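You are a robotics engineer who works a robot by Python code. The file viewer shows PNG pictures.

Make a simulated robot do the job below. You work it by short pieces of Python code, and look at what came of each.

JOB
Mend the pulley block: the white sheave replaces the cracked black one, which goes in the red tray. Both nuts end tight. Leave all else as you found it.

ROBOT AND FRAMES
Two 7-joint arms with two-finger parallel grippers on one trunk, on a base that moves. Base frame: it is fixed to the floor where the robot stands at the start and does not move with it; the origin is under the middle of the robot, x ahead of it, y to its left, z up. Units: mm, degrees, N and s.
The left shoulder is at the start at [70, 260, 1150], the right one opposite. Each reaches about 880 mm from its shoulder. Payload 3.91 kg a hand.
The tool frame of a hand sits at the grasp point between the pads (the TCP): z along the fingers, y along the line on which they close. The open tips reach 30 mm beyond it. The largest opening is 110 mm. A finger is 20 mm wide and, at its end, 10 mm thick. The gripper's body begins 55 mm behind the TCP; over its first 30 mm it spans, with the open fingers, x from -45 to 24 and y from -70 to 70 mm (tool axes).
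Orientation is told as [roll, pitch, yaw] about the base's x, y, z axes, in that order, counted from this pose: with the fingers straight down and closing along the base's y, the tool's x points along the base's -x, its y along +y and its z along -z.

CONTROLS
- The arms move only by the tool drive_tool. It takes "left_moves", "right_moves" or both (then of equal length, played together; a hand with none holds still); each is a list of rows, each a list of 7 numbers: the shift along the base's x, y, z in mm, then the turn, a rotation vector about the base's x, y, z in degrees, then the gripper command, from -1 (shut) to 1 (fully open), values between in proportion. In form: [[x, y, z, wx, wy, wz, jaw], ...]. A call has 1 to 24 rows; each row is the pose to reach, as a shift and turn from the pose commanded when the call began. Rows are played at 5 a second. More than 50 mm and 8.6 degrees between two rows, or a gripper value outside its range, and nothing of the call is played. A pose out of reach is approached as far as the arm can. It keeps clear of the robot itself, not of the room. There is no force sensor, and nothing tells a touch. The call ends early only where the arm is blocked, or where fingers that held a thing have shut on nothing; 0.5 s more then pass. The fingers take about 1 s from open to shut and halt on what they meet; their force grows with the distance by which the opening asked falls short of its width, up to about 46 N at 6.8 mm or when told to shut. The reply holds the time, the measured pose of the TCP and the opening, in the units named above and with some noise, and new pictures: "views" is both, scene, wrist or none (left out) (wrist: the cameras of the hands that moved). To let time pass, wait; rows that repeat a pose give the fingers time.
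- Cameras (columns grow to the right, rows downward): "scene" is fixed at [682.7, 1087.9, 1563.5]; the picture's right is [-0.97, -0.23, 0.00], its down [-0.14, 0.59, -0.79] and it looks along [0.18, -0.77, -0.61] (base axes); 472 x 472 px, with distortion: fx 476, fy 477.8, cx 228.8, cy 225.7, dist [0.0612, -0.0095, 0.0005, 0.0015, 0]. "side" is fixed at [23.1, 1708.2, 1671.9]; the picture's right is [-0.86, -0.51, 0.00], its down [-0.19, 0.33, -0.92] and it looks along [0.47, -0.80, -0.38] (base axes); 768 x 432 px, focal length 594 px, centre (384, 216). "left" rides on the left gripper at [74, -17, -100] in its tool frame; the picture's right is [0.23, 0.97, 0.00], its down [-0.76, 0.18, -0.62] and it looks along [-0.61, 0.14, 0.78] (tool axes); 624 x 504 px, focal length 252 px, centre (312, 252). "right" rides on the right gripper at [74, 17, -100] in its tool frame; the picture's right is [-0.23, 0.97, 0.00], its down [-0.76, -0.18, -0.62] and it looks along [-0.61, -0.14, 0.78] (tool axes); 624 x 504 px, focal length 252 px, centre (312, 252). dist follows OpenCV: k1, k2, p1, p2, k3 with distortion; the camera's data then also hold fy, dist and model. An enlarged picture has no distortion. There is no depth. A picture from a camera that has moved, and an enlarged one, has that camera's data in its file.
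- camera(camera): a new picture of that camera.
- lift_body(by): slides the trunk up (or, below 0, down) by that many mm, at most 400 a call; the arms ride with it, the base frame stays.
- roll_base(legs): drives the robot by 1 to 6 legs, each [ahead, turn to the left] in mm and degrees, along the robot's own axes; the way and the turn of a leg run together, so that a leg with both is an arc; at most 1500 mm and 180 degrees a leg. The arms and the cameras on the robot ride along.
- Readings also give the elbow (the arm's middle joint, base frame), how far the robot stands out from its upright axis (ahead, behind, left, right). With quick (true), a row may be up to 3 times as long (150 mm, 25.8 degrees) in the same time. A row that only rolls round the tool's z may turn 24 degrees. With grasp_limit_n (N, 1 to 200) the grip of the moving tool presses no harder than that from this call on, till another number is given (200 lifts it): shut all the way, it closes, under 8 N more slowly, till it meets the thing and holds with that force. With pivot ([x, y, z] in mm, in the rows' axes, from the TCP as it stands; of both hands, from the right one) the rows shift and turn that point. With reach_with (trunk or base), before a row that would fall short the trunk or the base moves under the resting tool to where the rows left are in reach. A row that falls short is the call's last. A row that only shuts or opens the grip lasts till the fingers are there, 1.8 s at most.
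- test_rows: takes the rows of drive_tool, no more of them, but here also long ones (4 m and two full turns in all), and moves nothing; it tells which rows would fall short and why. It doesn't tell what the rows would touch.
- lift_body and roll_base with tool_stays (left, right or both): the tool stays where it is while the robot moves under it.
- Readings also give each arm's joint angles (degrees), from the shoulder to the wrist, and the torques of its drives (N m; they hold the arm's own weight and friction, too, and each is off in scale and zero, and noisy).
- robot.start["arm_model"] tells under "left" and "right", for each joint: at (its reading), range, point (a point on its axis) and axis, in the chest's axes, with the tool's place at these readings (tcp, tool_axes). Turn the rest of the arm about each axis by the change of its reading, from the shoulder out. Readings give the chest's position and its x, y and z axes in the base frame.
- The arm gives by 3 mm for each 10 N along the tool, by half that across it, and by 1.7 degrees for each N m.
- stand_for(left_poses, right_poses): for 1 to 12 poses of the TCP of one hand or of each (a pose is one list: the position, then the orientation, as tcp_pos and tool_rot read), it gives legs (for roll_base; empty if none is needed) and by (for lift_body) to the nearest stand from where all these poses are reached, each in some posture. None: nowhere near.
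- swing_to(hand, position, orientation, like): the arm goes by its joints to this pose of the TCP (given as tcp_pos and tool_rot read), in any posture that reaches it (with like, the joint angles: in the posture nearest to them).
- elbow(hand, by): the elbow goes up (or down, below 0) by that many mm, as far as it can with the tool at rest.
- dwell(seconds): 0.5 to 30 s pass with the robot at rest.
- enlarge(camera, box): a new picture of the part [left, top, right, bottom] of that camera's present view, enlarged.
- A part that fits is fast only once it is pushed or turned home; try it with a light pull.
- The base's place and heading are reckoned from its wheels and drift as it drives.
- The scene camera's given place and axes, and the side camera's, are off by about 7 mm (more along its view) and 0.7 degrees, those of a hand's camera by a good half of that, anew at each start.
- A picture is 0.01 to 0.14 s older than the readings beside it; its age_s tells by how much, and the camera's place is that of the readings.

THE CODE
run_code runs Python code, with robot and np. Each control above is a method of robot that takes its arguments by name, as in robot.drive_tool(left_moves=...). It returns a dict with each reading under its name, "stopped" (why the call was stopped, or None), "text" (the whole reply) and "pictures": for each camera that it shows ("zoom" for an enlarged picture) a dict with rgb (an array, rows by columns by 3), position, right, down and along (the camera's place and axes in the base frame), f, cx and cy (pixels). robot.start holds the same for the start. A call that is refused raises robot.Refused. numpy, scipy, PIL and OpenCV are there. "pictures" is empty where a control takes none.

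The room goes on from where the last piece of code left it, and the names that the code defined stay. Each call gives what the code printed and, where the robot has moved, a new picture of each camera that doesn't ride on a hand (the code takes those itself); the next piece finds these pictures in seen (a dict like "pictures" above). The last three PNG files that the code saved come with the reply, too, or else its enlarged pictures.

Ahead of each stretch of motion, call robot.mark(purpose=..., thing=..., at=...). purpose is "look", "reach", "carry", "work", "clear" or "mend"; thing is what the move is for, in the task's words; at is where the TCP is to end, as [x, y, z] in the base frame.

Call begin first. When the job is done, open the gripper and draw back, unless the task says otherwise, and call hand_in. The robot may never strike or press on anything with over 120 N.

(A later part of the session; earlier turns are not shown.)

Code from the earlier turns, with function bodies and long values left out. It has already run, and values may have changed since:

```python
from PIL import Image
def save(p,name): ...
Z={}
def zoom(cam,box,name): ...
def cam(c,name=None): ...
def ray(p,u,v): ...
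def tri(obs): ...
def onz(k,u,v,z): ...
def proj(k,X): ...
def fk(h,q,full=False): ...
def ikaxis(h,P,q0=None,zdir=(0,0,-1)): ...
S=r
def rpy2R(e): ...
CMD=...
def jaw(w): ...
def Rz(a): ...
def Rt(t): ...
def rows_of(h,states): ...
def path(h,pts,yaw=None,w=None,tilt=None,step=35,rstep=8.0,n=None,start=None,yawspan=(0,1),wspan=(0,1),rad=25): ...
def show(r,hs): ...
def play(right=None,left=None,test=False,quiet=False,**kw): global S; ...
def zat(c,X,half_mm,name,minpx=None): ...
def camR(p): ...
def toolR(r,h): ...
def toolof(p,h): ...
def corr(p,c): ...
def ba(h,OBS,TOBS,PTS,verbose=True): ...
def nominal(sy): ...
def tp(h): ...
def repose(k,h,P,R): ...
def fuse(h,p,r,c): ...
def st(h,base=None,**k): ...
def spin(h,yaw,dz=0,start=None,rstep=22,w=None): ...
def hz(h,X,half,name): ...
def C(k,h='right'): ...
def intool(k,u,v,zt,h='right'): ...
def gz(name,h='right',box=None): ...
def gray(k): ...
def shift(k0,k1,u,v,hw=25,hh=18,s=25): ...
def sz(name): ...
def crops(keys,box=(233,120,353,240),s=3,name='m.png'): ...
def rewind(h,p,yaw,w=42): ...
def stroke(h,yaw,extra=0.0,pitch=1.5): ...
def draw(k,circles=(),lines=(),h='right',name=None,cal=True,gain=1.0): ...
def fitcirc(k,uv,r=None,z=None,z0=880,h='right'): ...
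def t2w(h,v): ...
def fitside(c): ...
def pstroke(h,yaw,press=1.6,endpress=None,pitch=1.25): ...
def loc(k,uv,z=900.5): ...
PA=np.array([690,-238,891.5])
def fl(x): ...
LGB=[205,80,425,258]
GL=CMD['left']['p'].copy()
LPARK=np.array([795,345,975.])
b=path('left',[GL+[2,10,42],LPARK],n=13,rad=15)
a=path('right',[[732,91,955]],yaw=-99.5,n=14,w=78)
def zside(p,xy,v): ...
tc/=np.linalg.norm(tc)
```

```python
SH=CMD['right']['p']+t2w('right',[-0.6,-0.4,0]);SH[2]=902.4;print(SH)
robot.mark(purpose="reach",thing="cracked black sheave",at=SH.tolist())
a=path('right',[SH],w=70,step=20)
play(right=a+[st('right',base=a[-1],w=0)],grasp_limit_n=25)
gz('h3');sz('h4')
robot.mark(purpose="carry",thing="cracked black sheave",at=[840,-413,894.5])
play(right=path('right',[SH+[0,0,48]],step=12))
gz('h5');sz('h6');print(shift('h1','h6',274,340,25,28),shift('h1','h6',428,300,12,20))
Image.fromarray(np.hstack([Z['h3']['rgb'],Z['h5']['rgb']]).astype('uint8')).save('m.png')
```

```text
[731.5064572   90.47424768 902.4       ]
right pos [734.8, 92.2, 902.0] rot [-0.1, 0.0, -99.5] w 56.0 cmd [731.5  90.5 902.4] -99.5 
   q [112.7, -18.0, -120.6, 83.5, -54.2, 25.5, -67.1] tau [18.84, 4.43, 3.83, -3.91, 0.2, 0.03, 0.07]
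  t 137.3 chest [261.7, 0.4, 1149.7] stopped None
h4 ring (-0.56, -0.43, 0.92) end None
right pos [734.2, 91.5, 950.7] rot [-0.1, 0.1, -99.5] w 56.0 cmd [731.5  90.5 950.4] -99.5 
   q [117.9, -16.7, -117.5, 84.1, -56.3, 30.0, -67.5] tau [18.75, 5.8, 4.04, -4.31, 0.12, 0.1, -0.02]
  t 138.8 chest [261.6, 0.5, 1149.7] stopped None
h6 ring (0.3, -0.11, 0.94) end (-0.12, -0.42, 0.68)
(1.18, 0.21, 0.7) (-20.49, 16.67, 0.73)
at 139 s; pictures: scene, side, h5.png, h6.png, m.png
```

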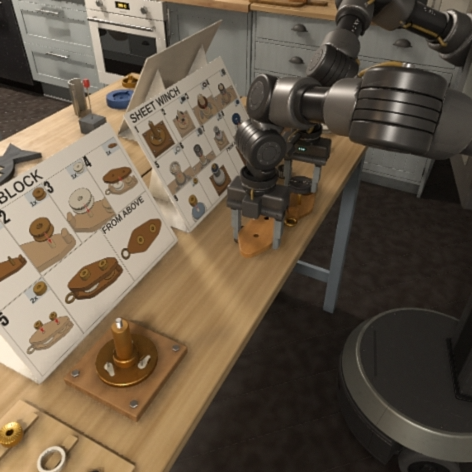

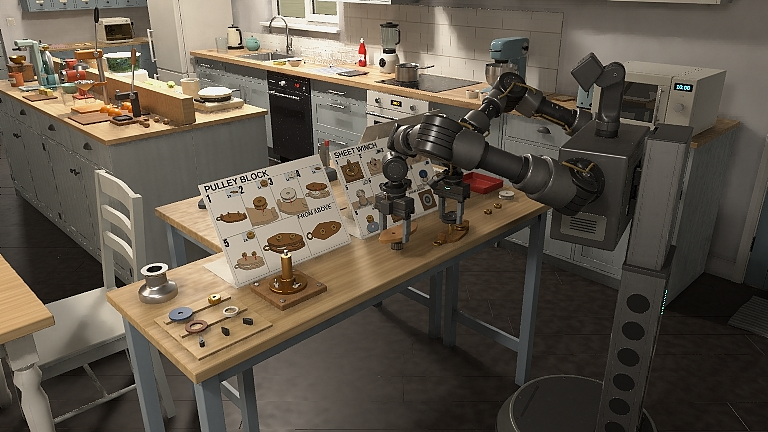

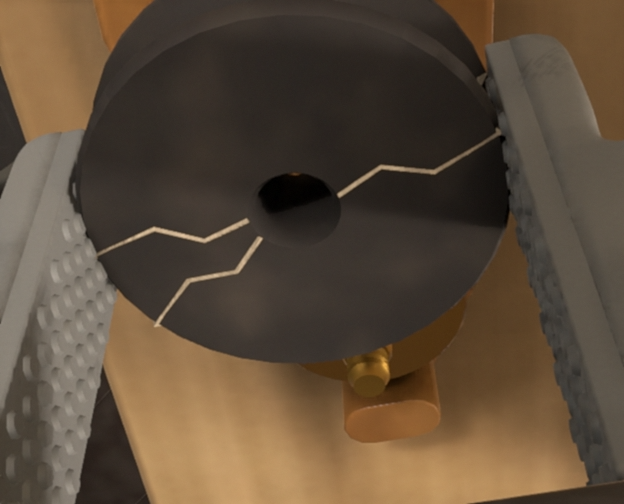

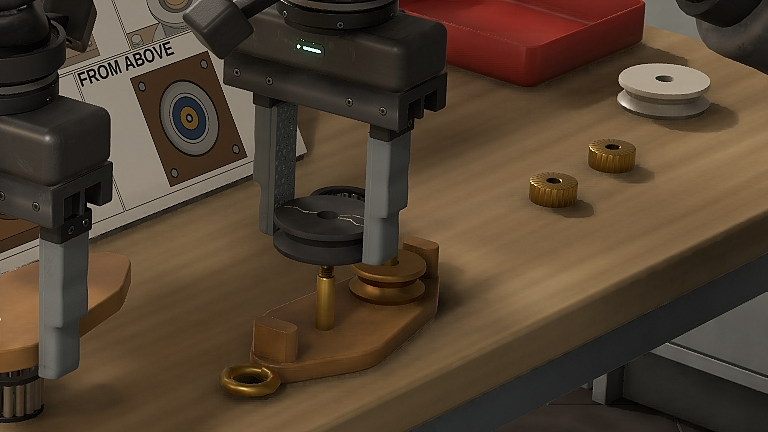

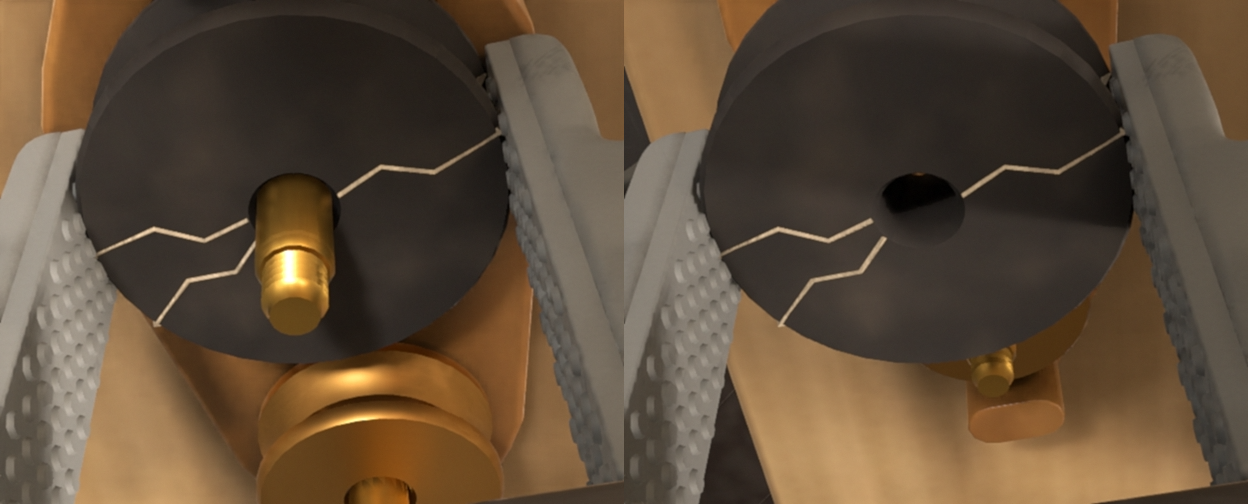

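```python
TR=np.array([840,-413,895.])
robot.mark(purpose="carry",thing="cracked black sheave",at=TR.tolist())
a=path('right',[[734,60,965],[755,-230,970],[TR[0],TR[1],965],[TR[0],TR[1],925]],yaw=-105,step=42,rad=30)
play(right=a,test=True)
play(right=a)
cam('right','i0');repose('i0','right',*fuse('right',Z['i0'],S,CMD['right']))
zat('side',[840,-413,890],40,'i1');
```

```text
16 rows: every row is in reach
right pos [840.4, -413.3, 924.1] rot [-0.1, 0.3, -105.1] w 56.0 cmd [ 840. -413.  925.] -105.0 
   q [113.5, 39.5, -129.8, 81.5, -68.2, 21.5, -125.5] tau [20.28, -5.09, 5.49, -3.06, 0.32, -0.02, 0.01]
  t 142.5 chest [261.2, 0.4, 1149.7] stopped None
at 143 s; pictures: scene, side, i0.png, i1.png
```

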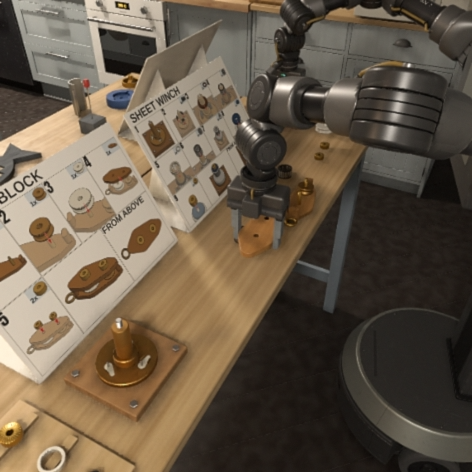

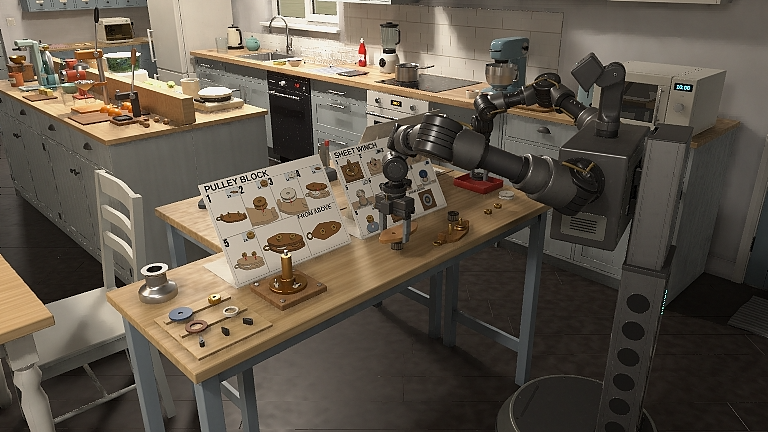

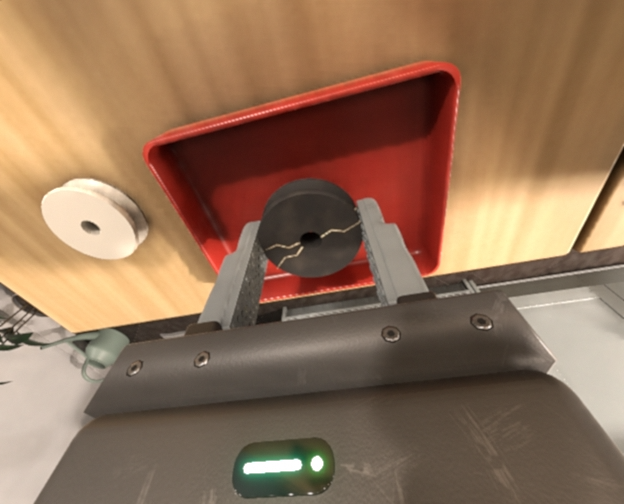

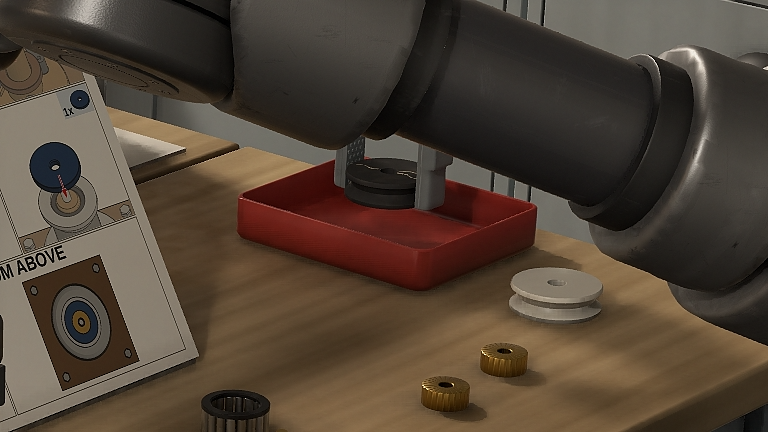

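```python
robot.mark(purpose="carry",thing="cracked black sheave",at=TR.tolist())
a=path('right',[[TR[0],TR[1],894.8]],step=12)
play(right=a);gz('i2')
robot.mark(purpose="clear",thing="cracked black sheave",at=[TR[0],TR[1],945])
play(right=[st('right',w=74)],quiet=True);gz('i3');print(shift('i2','i3',400,175,50,25))
W=np.array([699.5,-349.5,891.6])
robot.mark(purpose="reach",thing="white sheave",at=W.tolist())
play(right=path('right',[[TR[0],TR[1],952],[W[0],W[1],952],[W[0],W[1],920]],yaw=-99.5,step=30,rad=22))
hz('right',[W[0],W[1],880],42,'i4');zat('side',[840,-413,890],40,'i5');
```

```text
right pos [843.1, -412.1, 895.4] rot [-0.2, 0.3, -105.0] w 56.0 cmd [ 840.  -413.   894.8] -105.0 
   q [109.1, 39.8, -127.7, 80.5, -67.2, 18.8, -125.7] tau [20.68, -3.99, 5.04, -2.97, 0.2, -0.05, 0.02]
  t 143.8 chest [261.0, 0.6, 1150.9] stopped None
(-0.62, -0.69, 0.99)
right pos [700.7, -348.7, 921.5] rot [0.0, 0.0, -99.6] w 74.2 cmd [ 699.5 -349.5  920. ] -99.5 
   q [116.9, 50.0, -122.2, 122.4, -71.7, 8.4, -101.9] tau [16.34, -4.84, 5.71, -1.78, 0.28, 0.09, -0.06]
  t 146.8 chest [260.6, 1.0, 1150.5] stopped None
at 147 s; pictures: scene, side, i3.png, i4.png, i5.png
```

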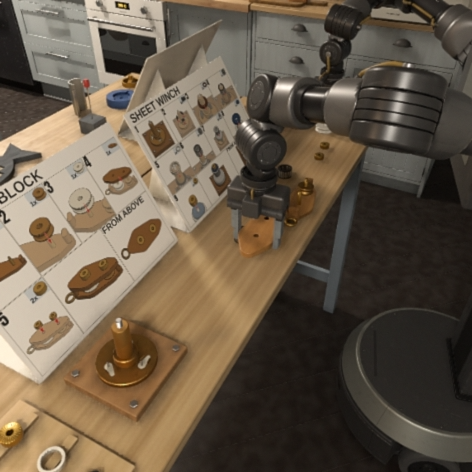

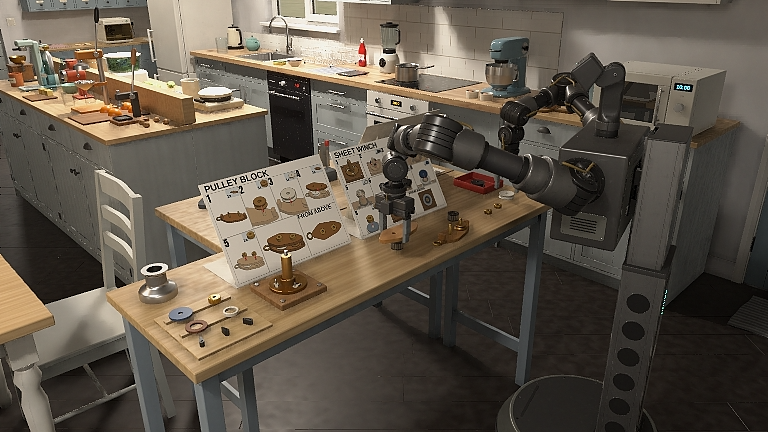

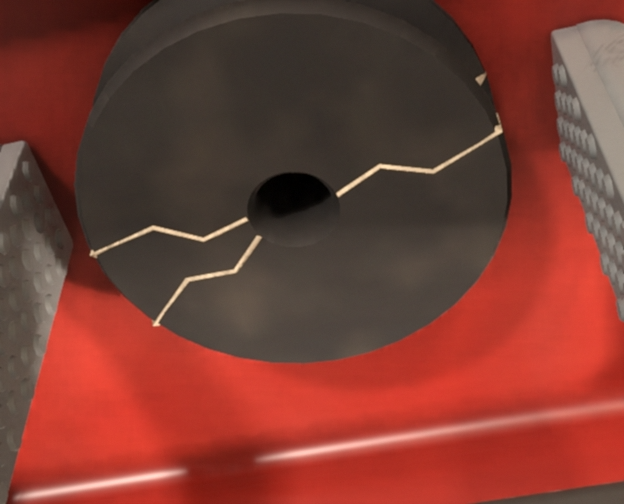

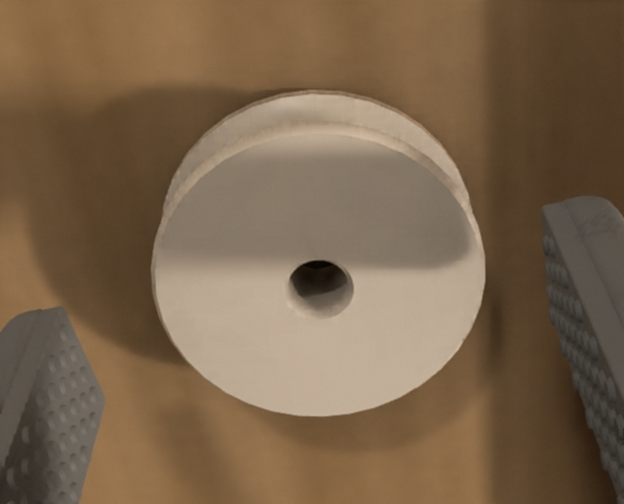

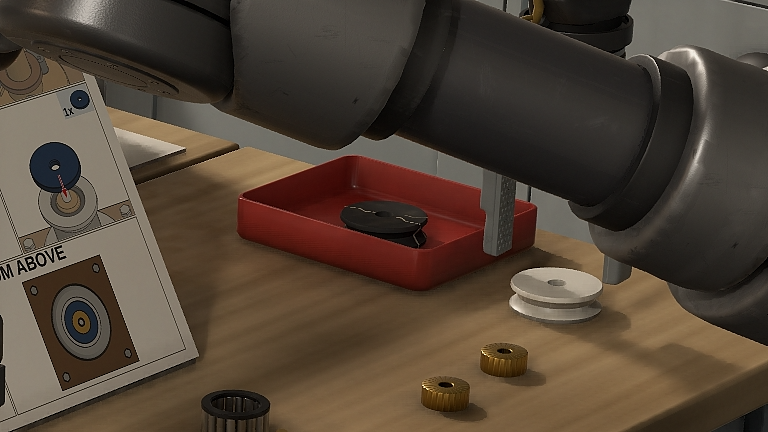

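```python
e=intool('i4',319.5,289.5,42.7);eb=intool('h5',294.5,210,14.1);print(e,eb)
W=CMD['right']['p']+t2w('right',[e[0]-eb[0],e[1]-eb[1],0]);W[2]=891.6;print(W)
robot.mark(purpose="reach",thing="white sheave",at=W.tolist())
a=path('right',[W],w=70,step=14)
play(right=a+[st('right',base=a[-1],w=0)])
gz('j0');sz('j1')
Image.fromarray(np.hstack([Z['h5']['rgb'],Z['j0']['rgb']]).astype('uint8')).save('m.png')
```

```text
[-4.26952757  1.0833972  42.7       ] [ 6.90505085e-03 -6.59281810e-02  1.41000000e+01]
[ 699.92774811 -353.90747733  891.6       ]
right pos [702.6, -352.5, 892.2] rot [-0.1, 0.0, -99.6] w 56.4 cmd [ 699.9 -353.9  891.6] -99.5 
   q [112.9, 50.4, -123.0, 120.8, -69.9, 4.8, -103.6] tau [16.44, -5.21, 6.02, -0.82, 0.31, -0.06, 0.07]
  t 149.1 chest [260.8, 0.9, 1150.5] stopped None
j1 ring (0.32, -0.13, 0.94) end (-0.2, -0.2, 0.68)
at 149 s; pictures: scene, side, j0.png, j1.png, m.png
```

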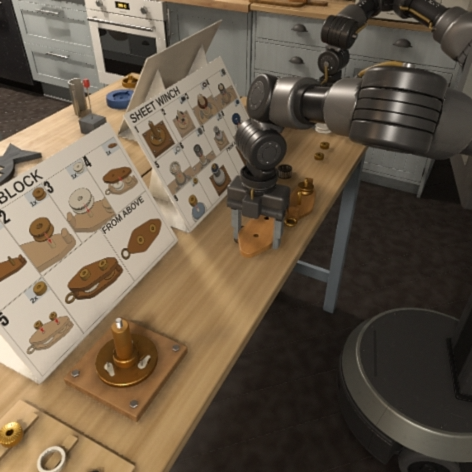

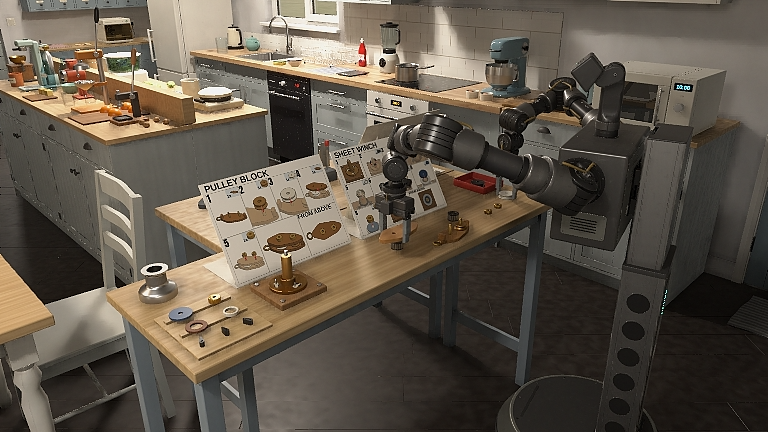

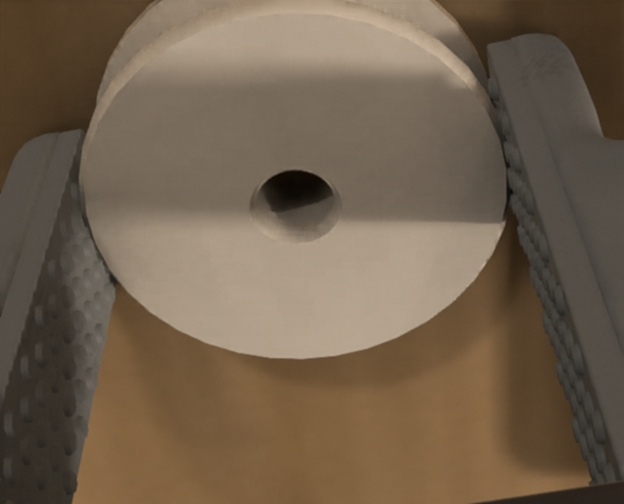

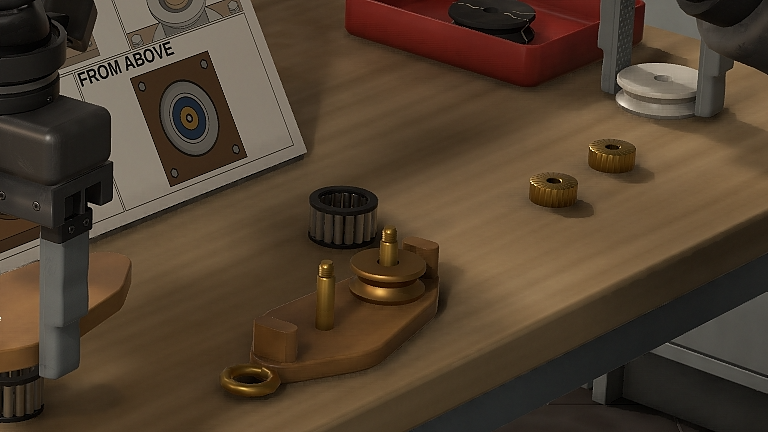

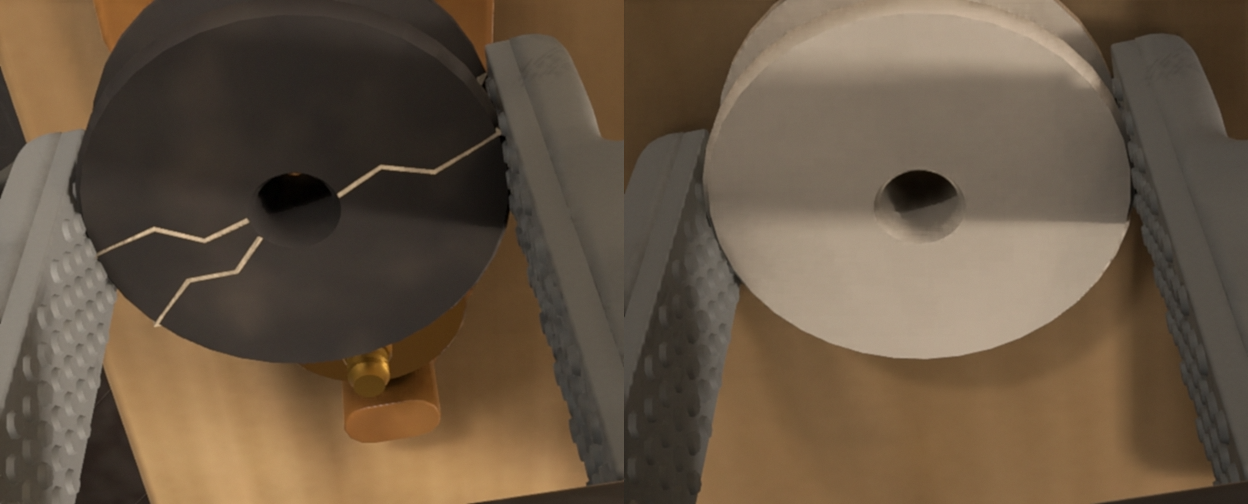

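```python
SW=SH+t2w('right',[-0.3,-0.1,0])
robot.mark(purpose="carry",thing="white sheave",at=SW.tolist())
play(right=path('right',[[W[0],W[1],950],[SW[0],SW[1],975],SW+[0,0,48]],step=42,rad=25))
gz('j2');sz('j3')
print('studB',shift('h5','j2',392,410,45,28),'hand',shift('h6','j3',385,230,22,30),shift('h6','j3',330,70,50,30))
print('studs',shift('h1','j1',325,272,12,14))
```

```text
right pos [734.2, 89.9, 950.0] rot [-0.1, 0.0, -99.6] w 56.4 cmd [731.4  90.2 950.4] -99.5 
   q [112.3, -14.9, -109.1, 81.9, -68.0, 24.7, -72.7] tau [19.47, 4.65, 5.21, -3.43, 0.25, -0.02, 0.12]
  t 152.6 chest [261.8, 1.3, 1150.7] stopped None
j3 ring (0.32, -0.12, 0.94) end (-0.15, -0.44, 0.66)
studB (-0.85, -4.32, 1.0) hand (3.39, 0.21, 0.91) (2.4, 0.68, 0.98)
studs (0.64, 0.18, 0.93)
at 153 s; pictures: scene, side, j2.png, j3.png
```

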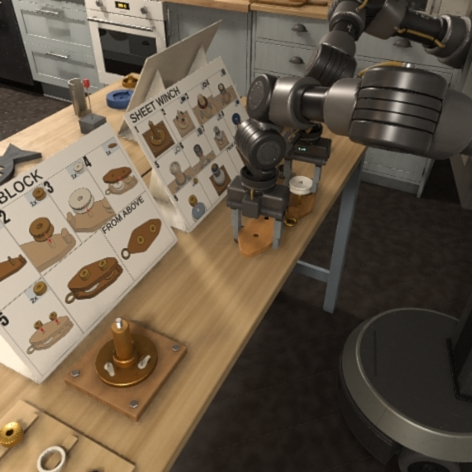

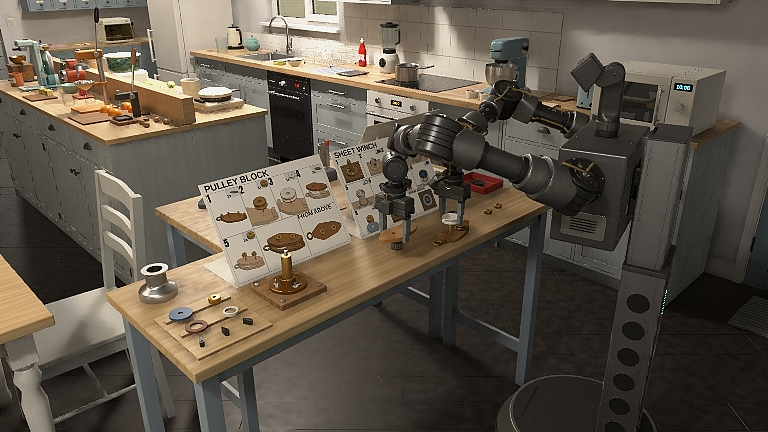

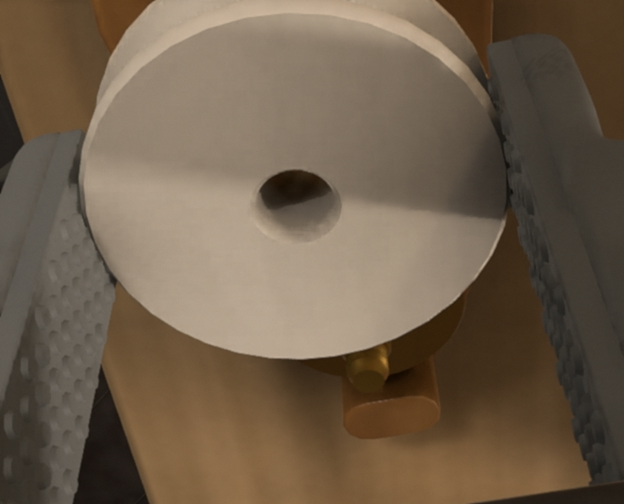

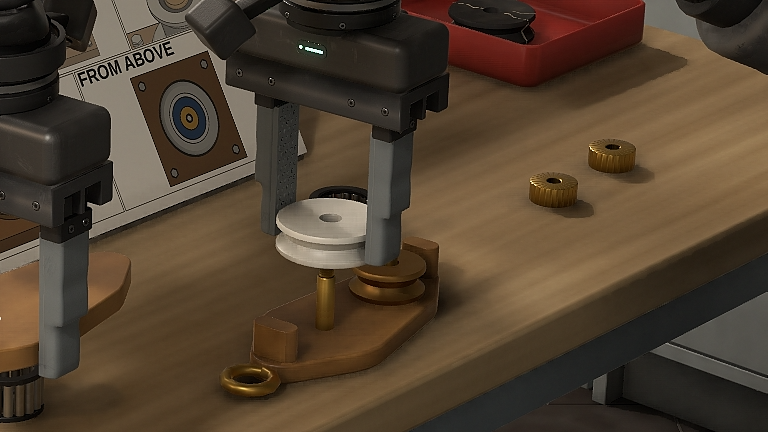

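```python
SW=SW+[0.7,1.2,0]
robot.mark(purpose="carry",thing="white sheave",at=SW.tolist())
a=[st('right',p=SW+[0,0,43])]
a+=path('right',[SW+[0,0,22]],step=6,start=a[-1])
play(right=a)
gz('j4');sz('j5');print('sheave in hand',shift('j2','j4',296,340,90,25))
```

```text
right pos [735.8, 92.2, 925.1] rot [-0.1, -0.1, -99.6] w 56.4 cmd [732.1  91.4 924.4] -99.5 
   q [109.6, -15.7, -110.8, 81.1, -66.8, 22.6, -72.8] tau [19.43, 4.14, 4.91, -3.55, 0.21, -0.14, 0.07]
  t 154.1 chest [261.9, 1.7, 1150.7] stopped None
j5 ring (-0.89, -0.39, 0.92) end (-1.03, -0.45, 0.55)
sheave in hand (-0.24, 0.17, 0.98)
at 154 s; pictures: scene, side, j4.png, j5.png
```

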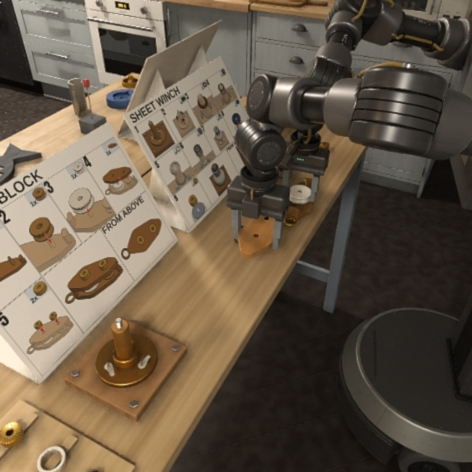

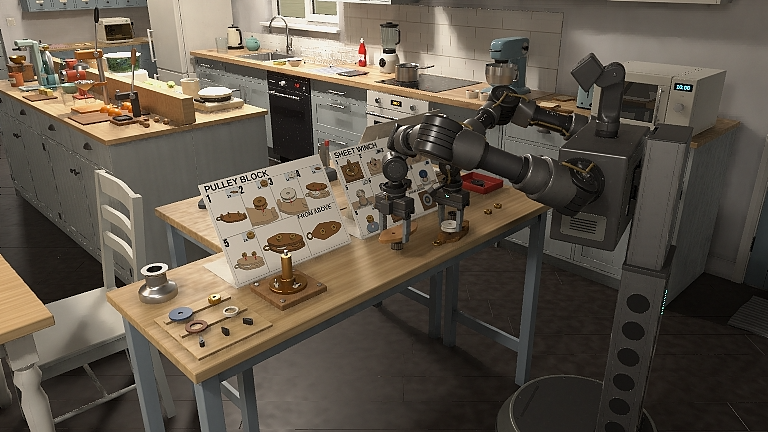

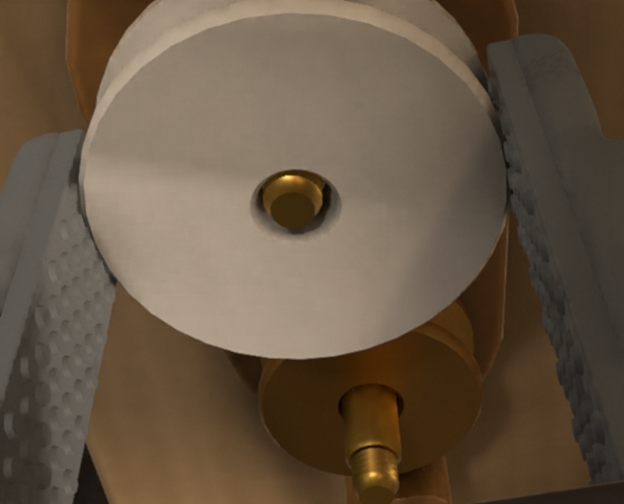

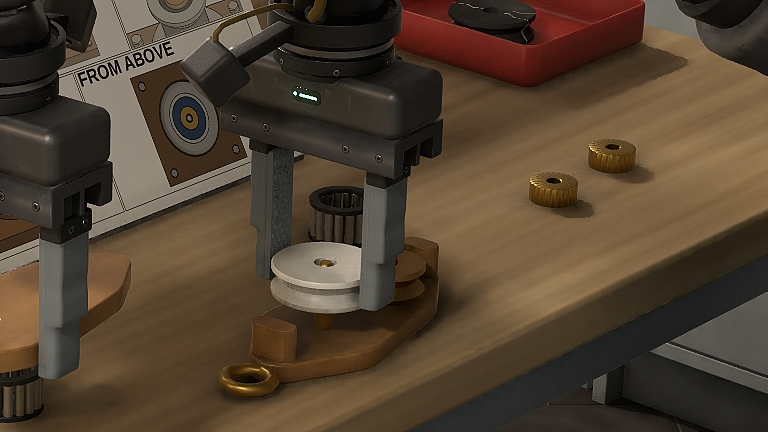

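```python
robot.mark(purpose="carry",thing="white sheave",at=SW.tolist())
play(right=path('right',[SW+[-0.3,0,-0.3]],step=9))
gz('j6');sz('j7')
robot.mark(purpose="clear",thing="white sheave",at=(SW+[0,0,60]).tolist())
play(right=[st('right',w=72)],quiet=True)
gz('j8');sz('j9')
Image.fromarray(np.hstack([Z['h3']['rgb'],Z['j8']['rgb']]).astype('uint8')).save('m.png')
crops(['h4','j9'],box=(230,240,410,400),s=3.5,name='m2.png')
```

```text
right pos [734.0, 92.8, 904.2] rot [-0.1, 0.0, -99.6] w 56.4 cmd [731.8  91.4 902.1] -99.5 
   q [107.3, -16.1, -112.1, 80.7, -65.8, 20.6, -72.7] tau [17.36, 2.49, 4.46, -2.45, 0.33, 0.11, -0.02]
  t 155.3 chest [261.4, 1.5, 1150.8] stopped None
j7 ring (-1.01, -0.37, 0.92) end (-1.27, 3.65, 0.45)
j9 ring (-1.02, -0.38, 0.92) end (-1.1, 3.78, 0.42)
at 156 s; pictures: scene, side, j9.png, m.png, m2.png
```

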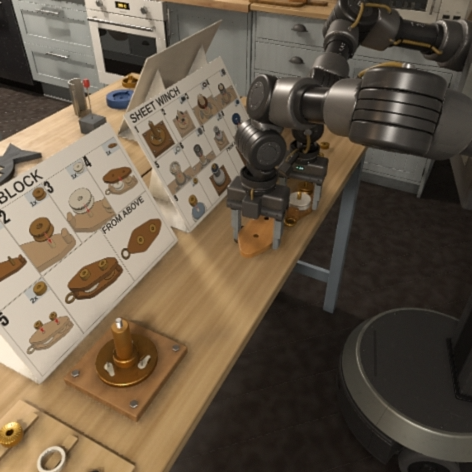

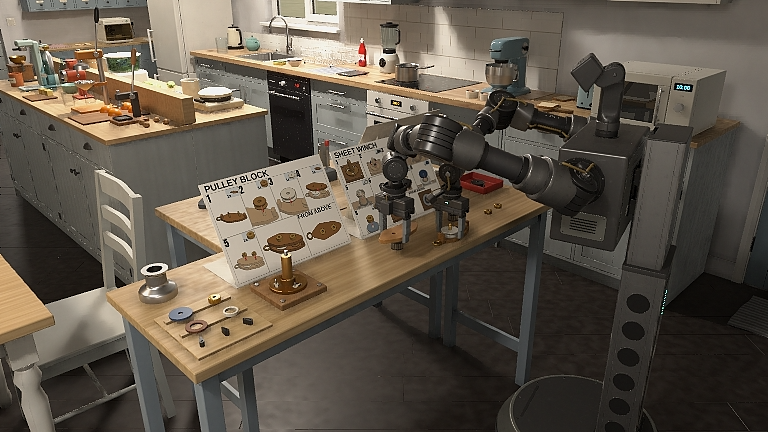

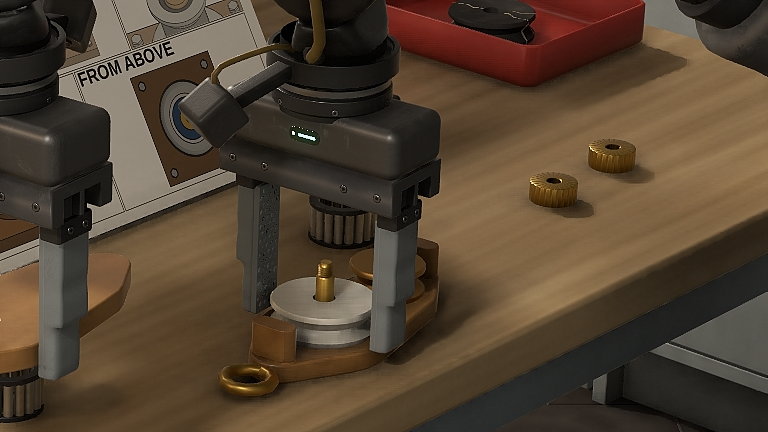

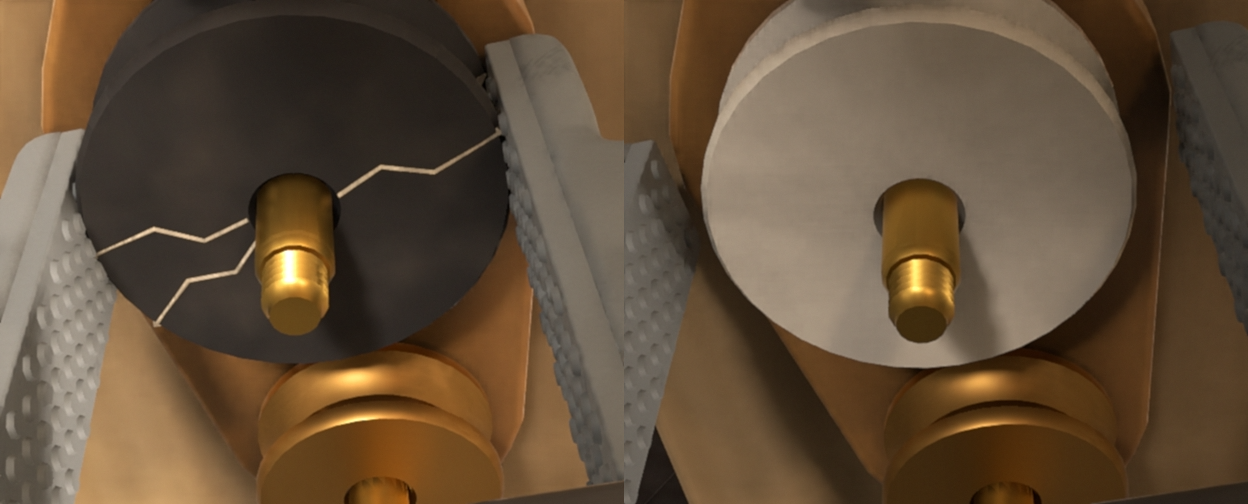

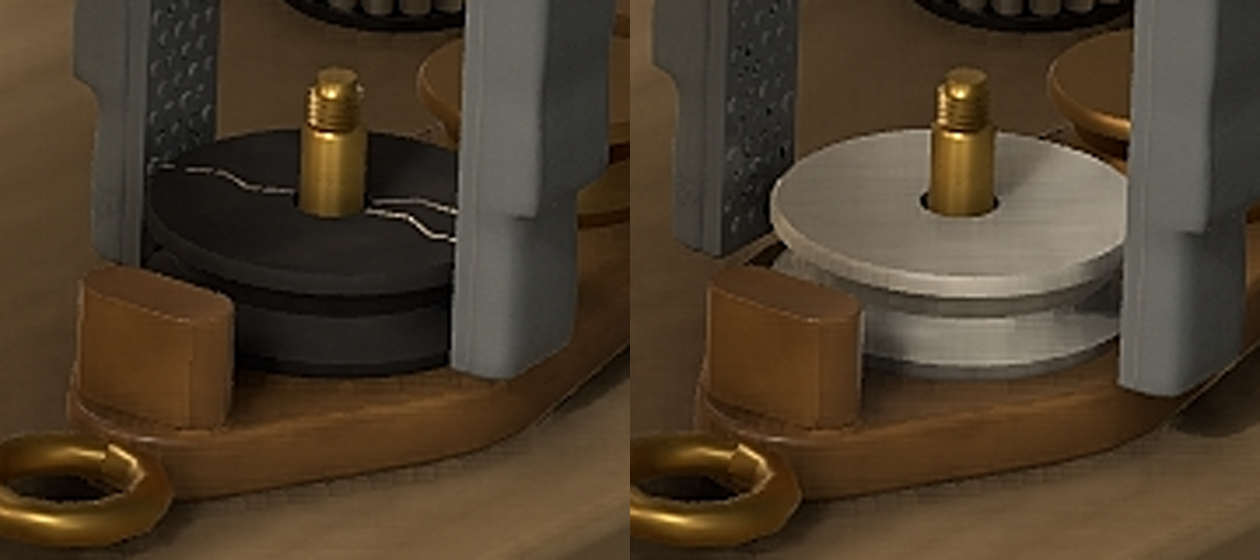

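```python
robot.mark(purpose="carry",thing="top cheek of the pulley block",at=GL.tolist())
c=CMD['right']['p']
a=path('right',[[c[0],c[1],972],[PA[0],PA[1],955],[PA[0],PA[1],915]],yaw=-160,yawspan=(0.14,1),w=44,wspan=(0.2,0.8),step=38,rad=22)
b=[st('left')]*3+path('left',[GL+[2,10,46],GL+[0,0,26]],n=len(a)-2,rad=15)
print([round(x['p'][1]-y['p'][1]) for x,y in zip(b,a)])
play(right=a,left=b)
gz('k0','left',LGB);sz('k1');gz('k2')
Image.fromarray(np.hstack([Z['g6']['rgb'],Z['k0']['rgb']]).astype('uint8')).save('m.png')
print('plate',shift('g7','k1',280,260,32,25),shift('g7','k1',325,232,20,10),shift('g7','k1',432,195,14,22),'base',shift('g7','k1',250,380,32,22),shift('g7','k1',428,300,12,20))
```

```text
[254, 254, 266, 291, 306, 315, 323, 332, 340, 349, 357, 365, 345, 330]
right pos [692.1, -236.5, 915.4] rot [0.1, 0.1, -160.1] w 43.4 cmd [ 690. -238.  915.] -160.0 
   q [111.3, 34.6, -114.6, 126.5, -70.1, 7.0, -20.9] tau [17.78, -3.24, 5.62, -1.39, 0.21, -0.01, 0.0]
left pos [734.1, 89.2, 940.4] rot [-0.1, 0.2, 80.0] w 72.8 cmd [731.6  88.  939.7] -280.0 
   q [113.7, 11.9, -113.5, 109.7, -65.0, 15.9, -93.1] tau [18.8, 1.6, 7.2, -2.13, 0.11, 0.0, -0.16]
  t 159.2 chest [262.6, 0.8, 1150.9] stopped None
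k1 ring (-1.95, -0.71, 0.95) end (-2.08, 3.06, 0.63)
plate (-0.69, 1.1, 0.98) (-0.54, 0.7, 0.98) (-0.78, 1.04, 0.99) base (-0.35, 0.05, 0.99) (-0.04, 0.1, 0.99)
at 159 s; pictures: scene, side, k1.png, k2.png, m.png
```

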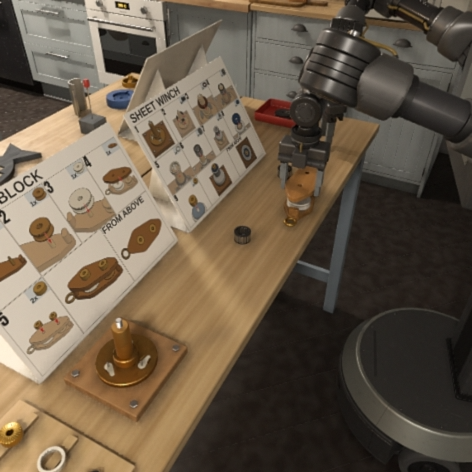

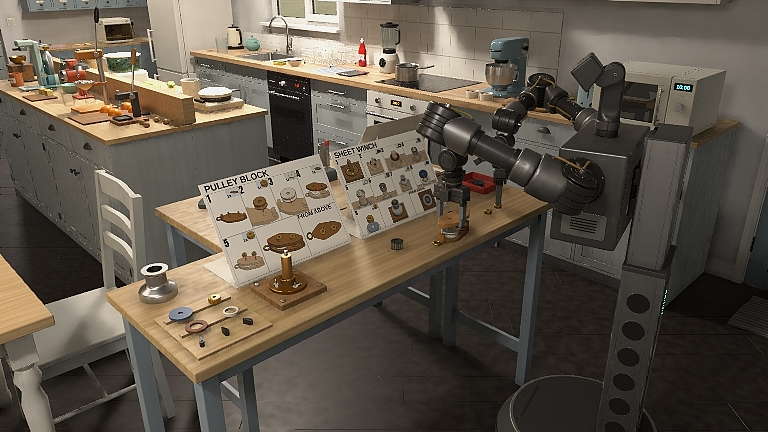

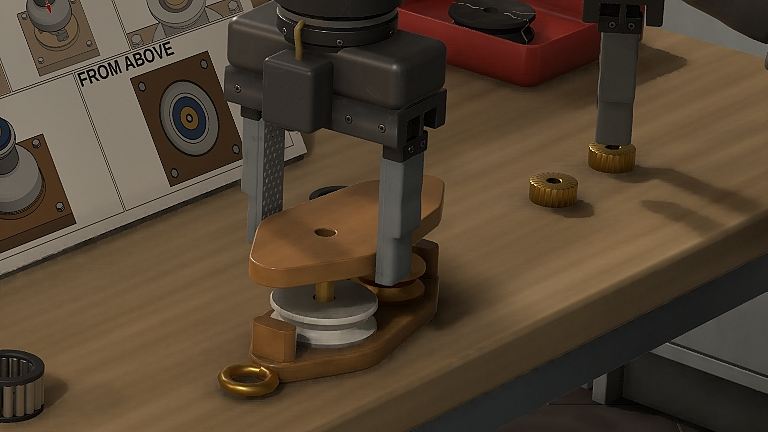

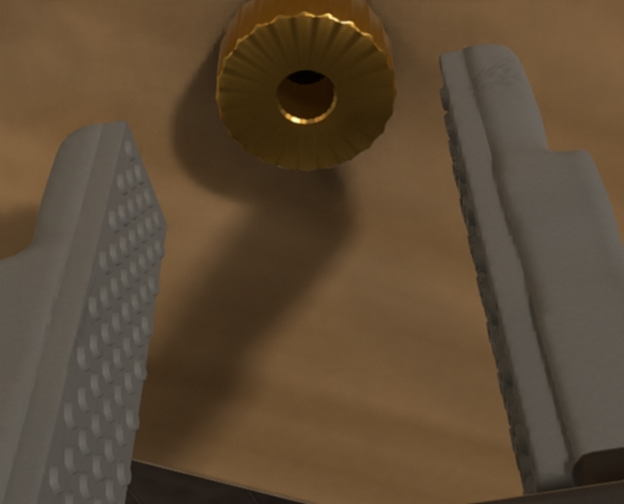

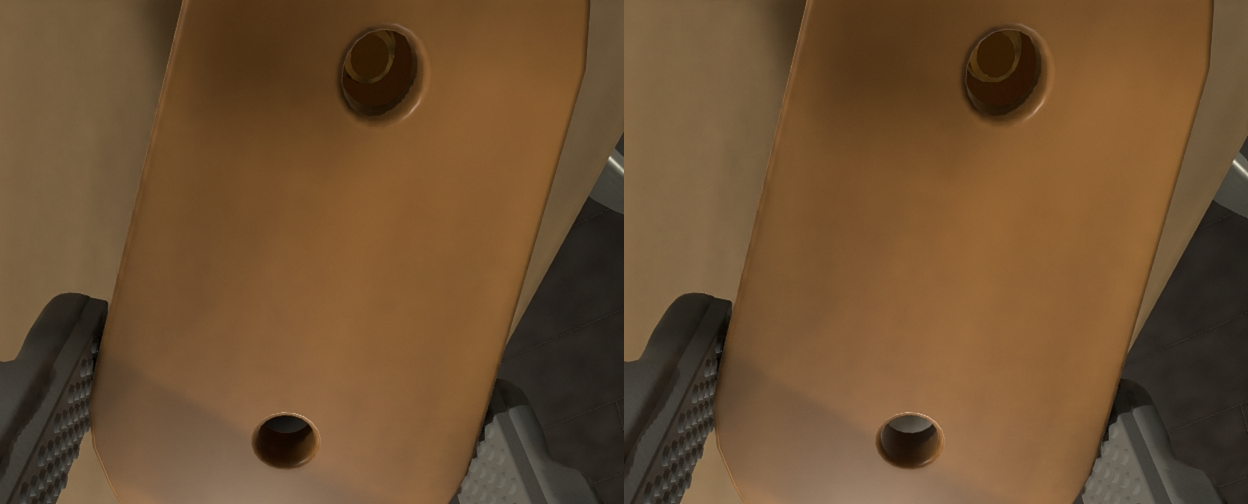

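```python
robot.mark(purpose="carry",thing="top cheek of the pulley block",at=GL.tolist())
play(left=path('left',[GL+[0,0,-1.2]],step=6))
gz('k3','left',LGB);sz('k4')
Image.fromarray(np.hstack([Z['g3']['rgb'],Z['k3']['rgb']]).astype('uint8')).save('m.png')
print('plate',shift('g4','k4',280,305,32,20),shift('g4','k4',325,272,20,14),shift('g4','k4',432,238,14,22),'base',shift('g4','k4',250,380,32,22),shift('g4','k4',428,300,12,20))
print(intool('k2',306,97,43.5),intool('p6',296,181,20))
```

```text
left pos [735.3, 88.7, 914.7] rot [-0.1, 0.2, 80.0] w 72.8 cmd [731.6  88.  912.5] -280.0 
   q [110.7, 11.4, -114.7, 109.2, -64.1, 12.7, -93.4] tau [17.15, 0.92, 6.06, -0.71, 0.22, 0.04, -0.06]
  t 160.7 chest [261.3, 1.0, 1150.6] stopped None
k4 ring (-2.07, -0.71, 0.96) end (-1.98, -0.81, 0.94)
plate (-0.07, -0.08, 0.98) (-0.4, -0.03, 0.96) (0.21, -0.03, 0.99) base (-0.95, -0.2, 0.99) (0.21, 0.32, 0.99)
[-0.24814765  1.74080815 43.5       ] [ 0.53827231  0.27980361 20.        ]
at 161 s; pictures: scene, side, k3.png, k4.png, m.png
```

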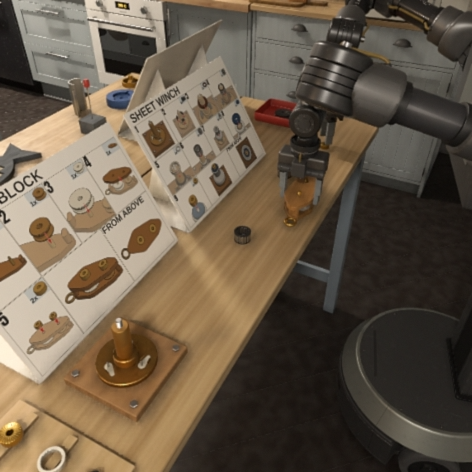

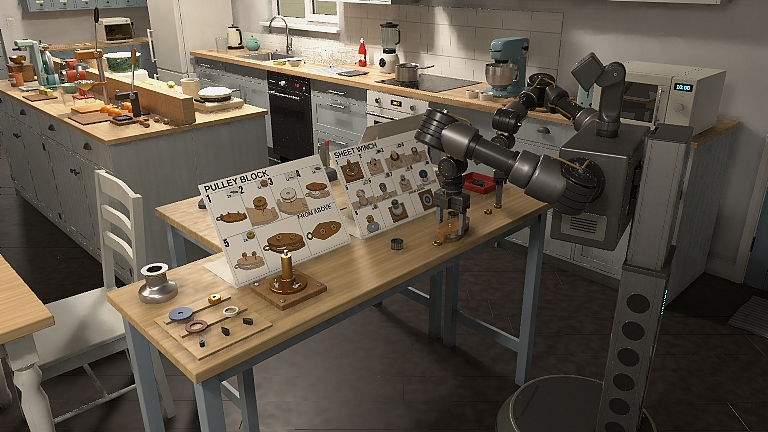

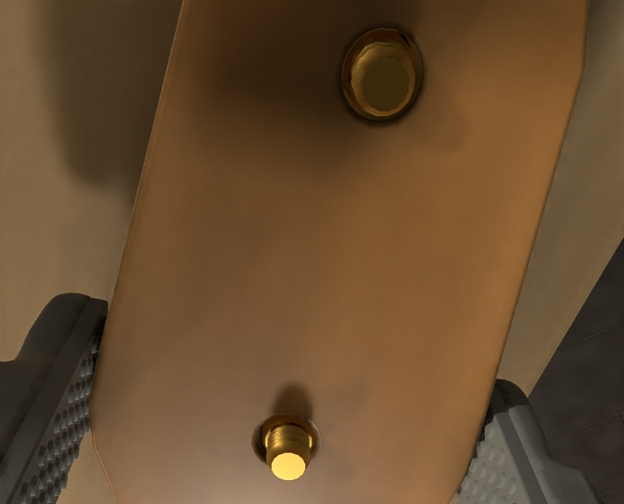

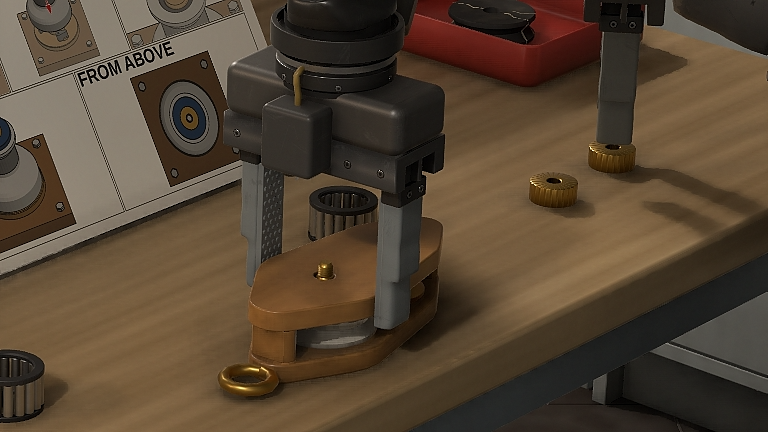

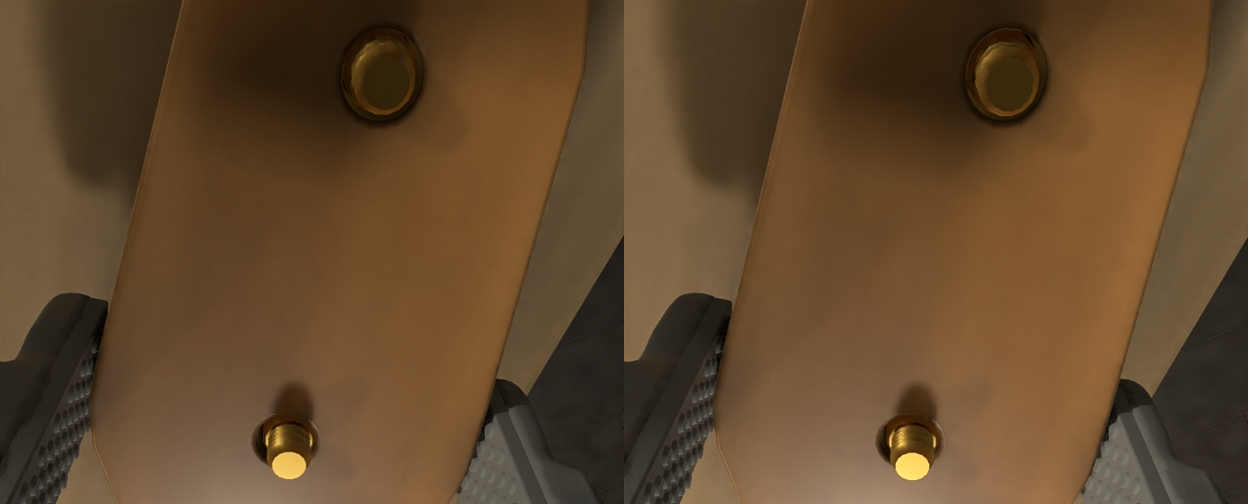

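```python
robot.mark(purpose="clear",thing="top cheek of the pulley block",at=[795,360,1010])
play(left=[st('left',w=100)],quiet=True)
PAg=PA+t2w('right',[0.0,1.3,0]);PAg[2]=892.0
robot.mark(purpose="reach",thing="second nut",at=PAg.tolist())
b=path('left',[GL+[0,0,62],[795,360,1010]],w=110,step=38,rad=25)
a=path('right',[PAg],step=10)
a+=[st('right',base=a[-1])]+[st('right',base=a[-1],w=0)]
play(left=b,right=a,grasp_limit_n=200)
gz('n0');sz('n1')
print(intool('n0',295,183,20))
```

```text
right pos [693.5, -236.5, 892.0] rot [0.0, 0.1, -160.0] w 26.8 cmd [ 690.4 -239.2  892. ] -160.0 
   q [108.2, 34.6, -115.5, 125.4, -69.3, 3.8, -22.2] tau [17.82, -1.92, 5.07, -0.94, 0.11, -0.04, 0.05]
left pos [795.6, 362.1, 1011.1] rot [0.2, 0.2, 79.7] w 110.1 cmd [ 795.  360. 1010.] -280.0 
   q [126.8, 40.1, -128.3, 97.7, -73.6, 25.8, -137.8] tau [17.98, -6.23, 6.96, -2.55, -0.03, -0.03, -0.05]
  t 164.3 chest [261.9, 0.0, 1149.7] stopped None
n1 ring (-2.15, -0.72, 0.92) end (-1.38, -0.35, 0.88)
[ 0.2497771   0.07158726 20.        ]
at 164 s; pictures: scene, side, n0.png, n1.png
```

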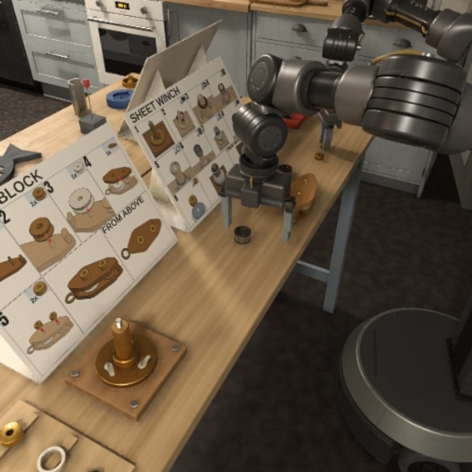

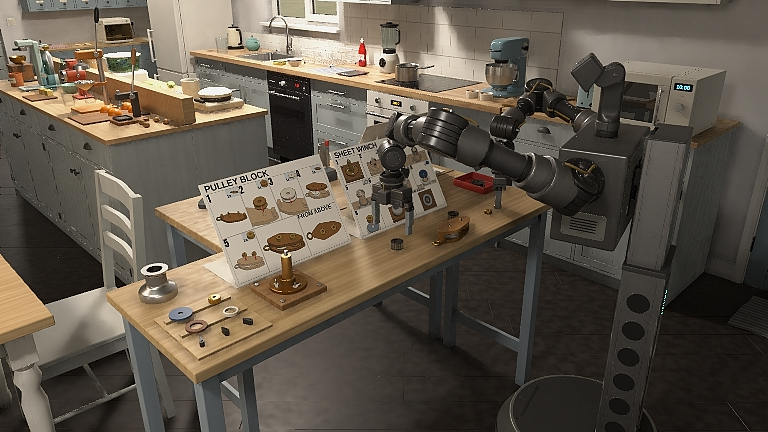

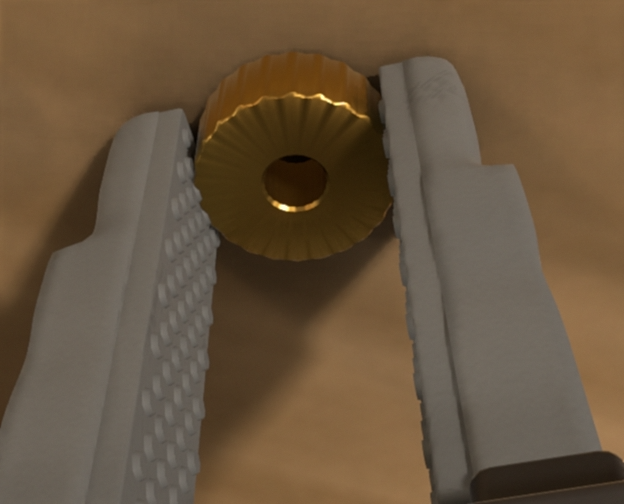

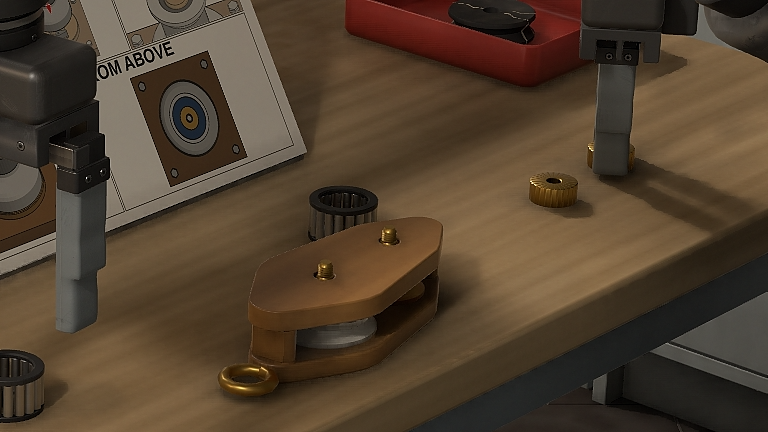

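```python
NA=np.array([732.0,91.0,933.5])
robot.mark(purpose="carry",thing="second nut",at=(NA+[0,0,5]).tolist())
c=CMD['right']['p']
a=path('right',[[c[0],c[1],945],[NA[0],NA[1],975],[NA[0],NA[1],946]],yaw=-5,yawspan=(0.02,1),rad=22)
play(right=a)
hz('right',[727,62,915],48,'n2');sz('n3');gz('n4')
crops(['n1','n3'],box=(270,210,400,310),s=4.5,name='m.png');save(Z['n2'],'n2b.png')
```

```text
right pos [733.2, 92.5, 946.8] rot [0.1, 0.0, -5.1] w 26.8 cmd [732.  91. 946.] -5.0 
   q [117.4, -16.6, -117.4, 84.2, -56.5, 29.6, -162.0] tau [18.5, 6.89, 4.5, -4.12, 0.18, 0.08, 0.04]
  t 169.1 chest [261.1, 2.2, 1150.2] stopped None
n3 ring (-2.16, -0.71, 0.92) end (-1.4, -0.33, 0.89)
at 169 s; pictures: scene, side, n4.png, m.png, n2b.png
```

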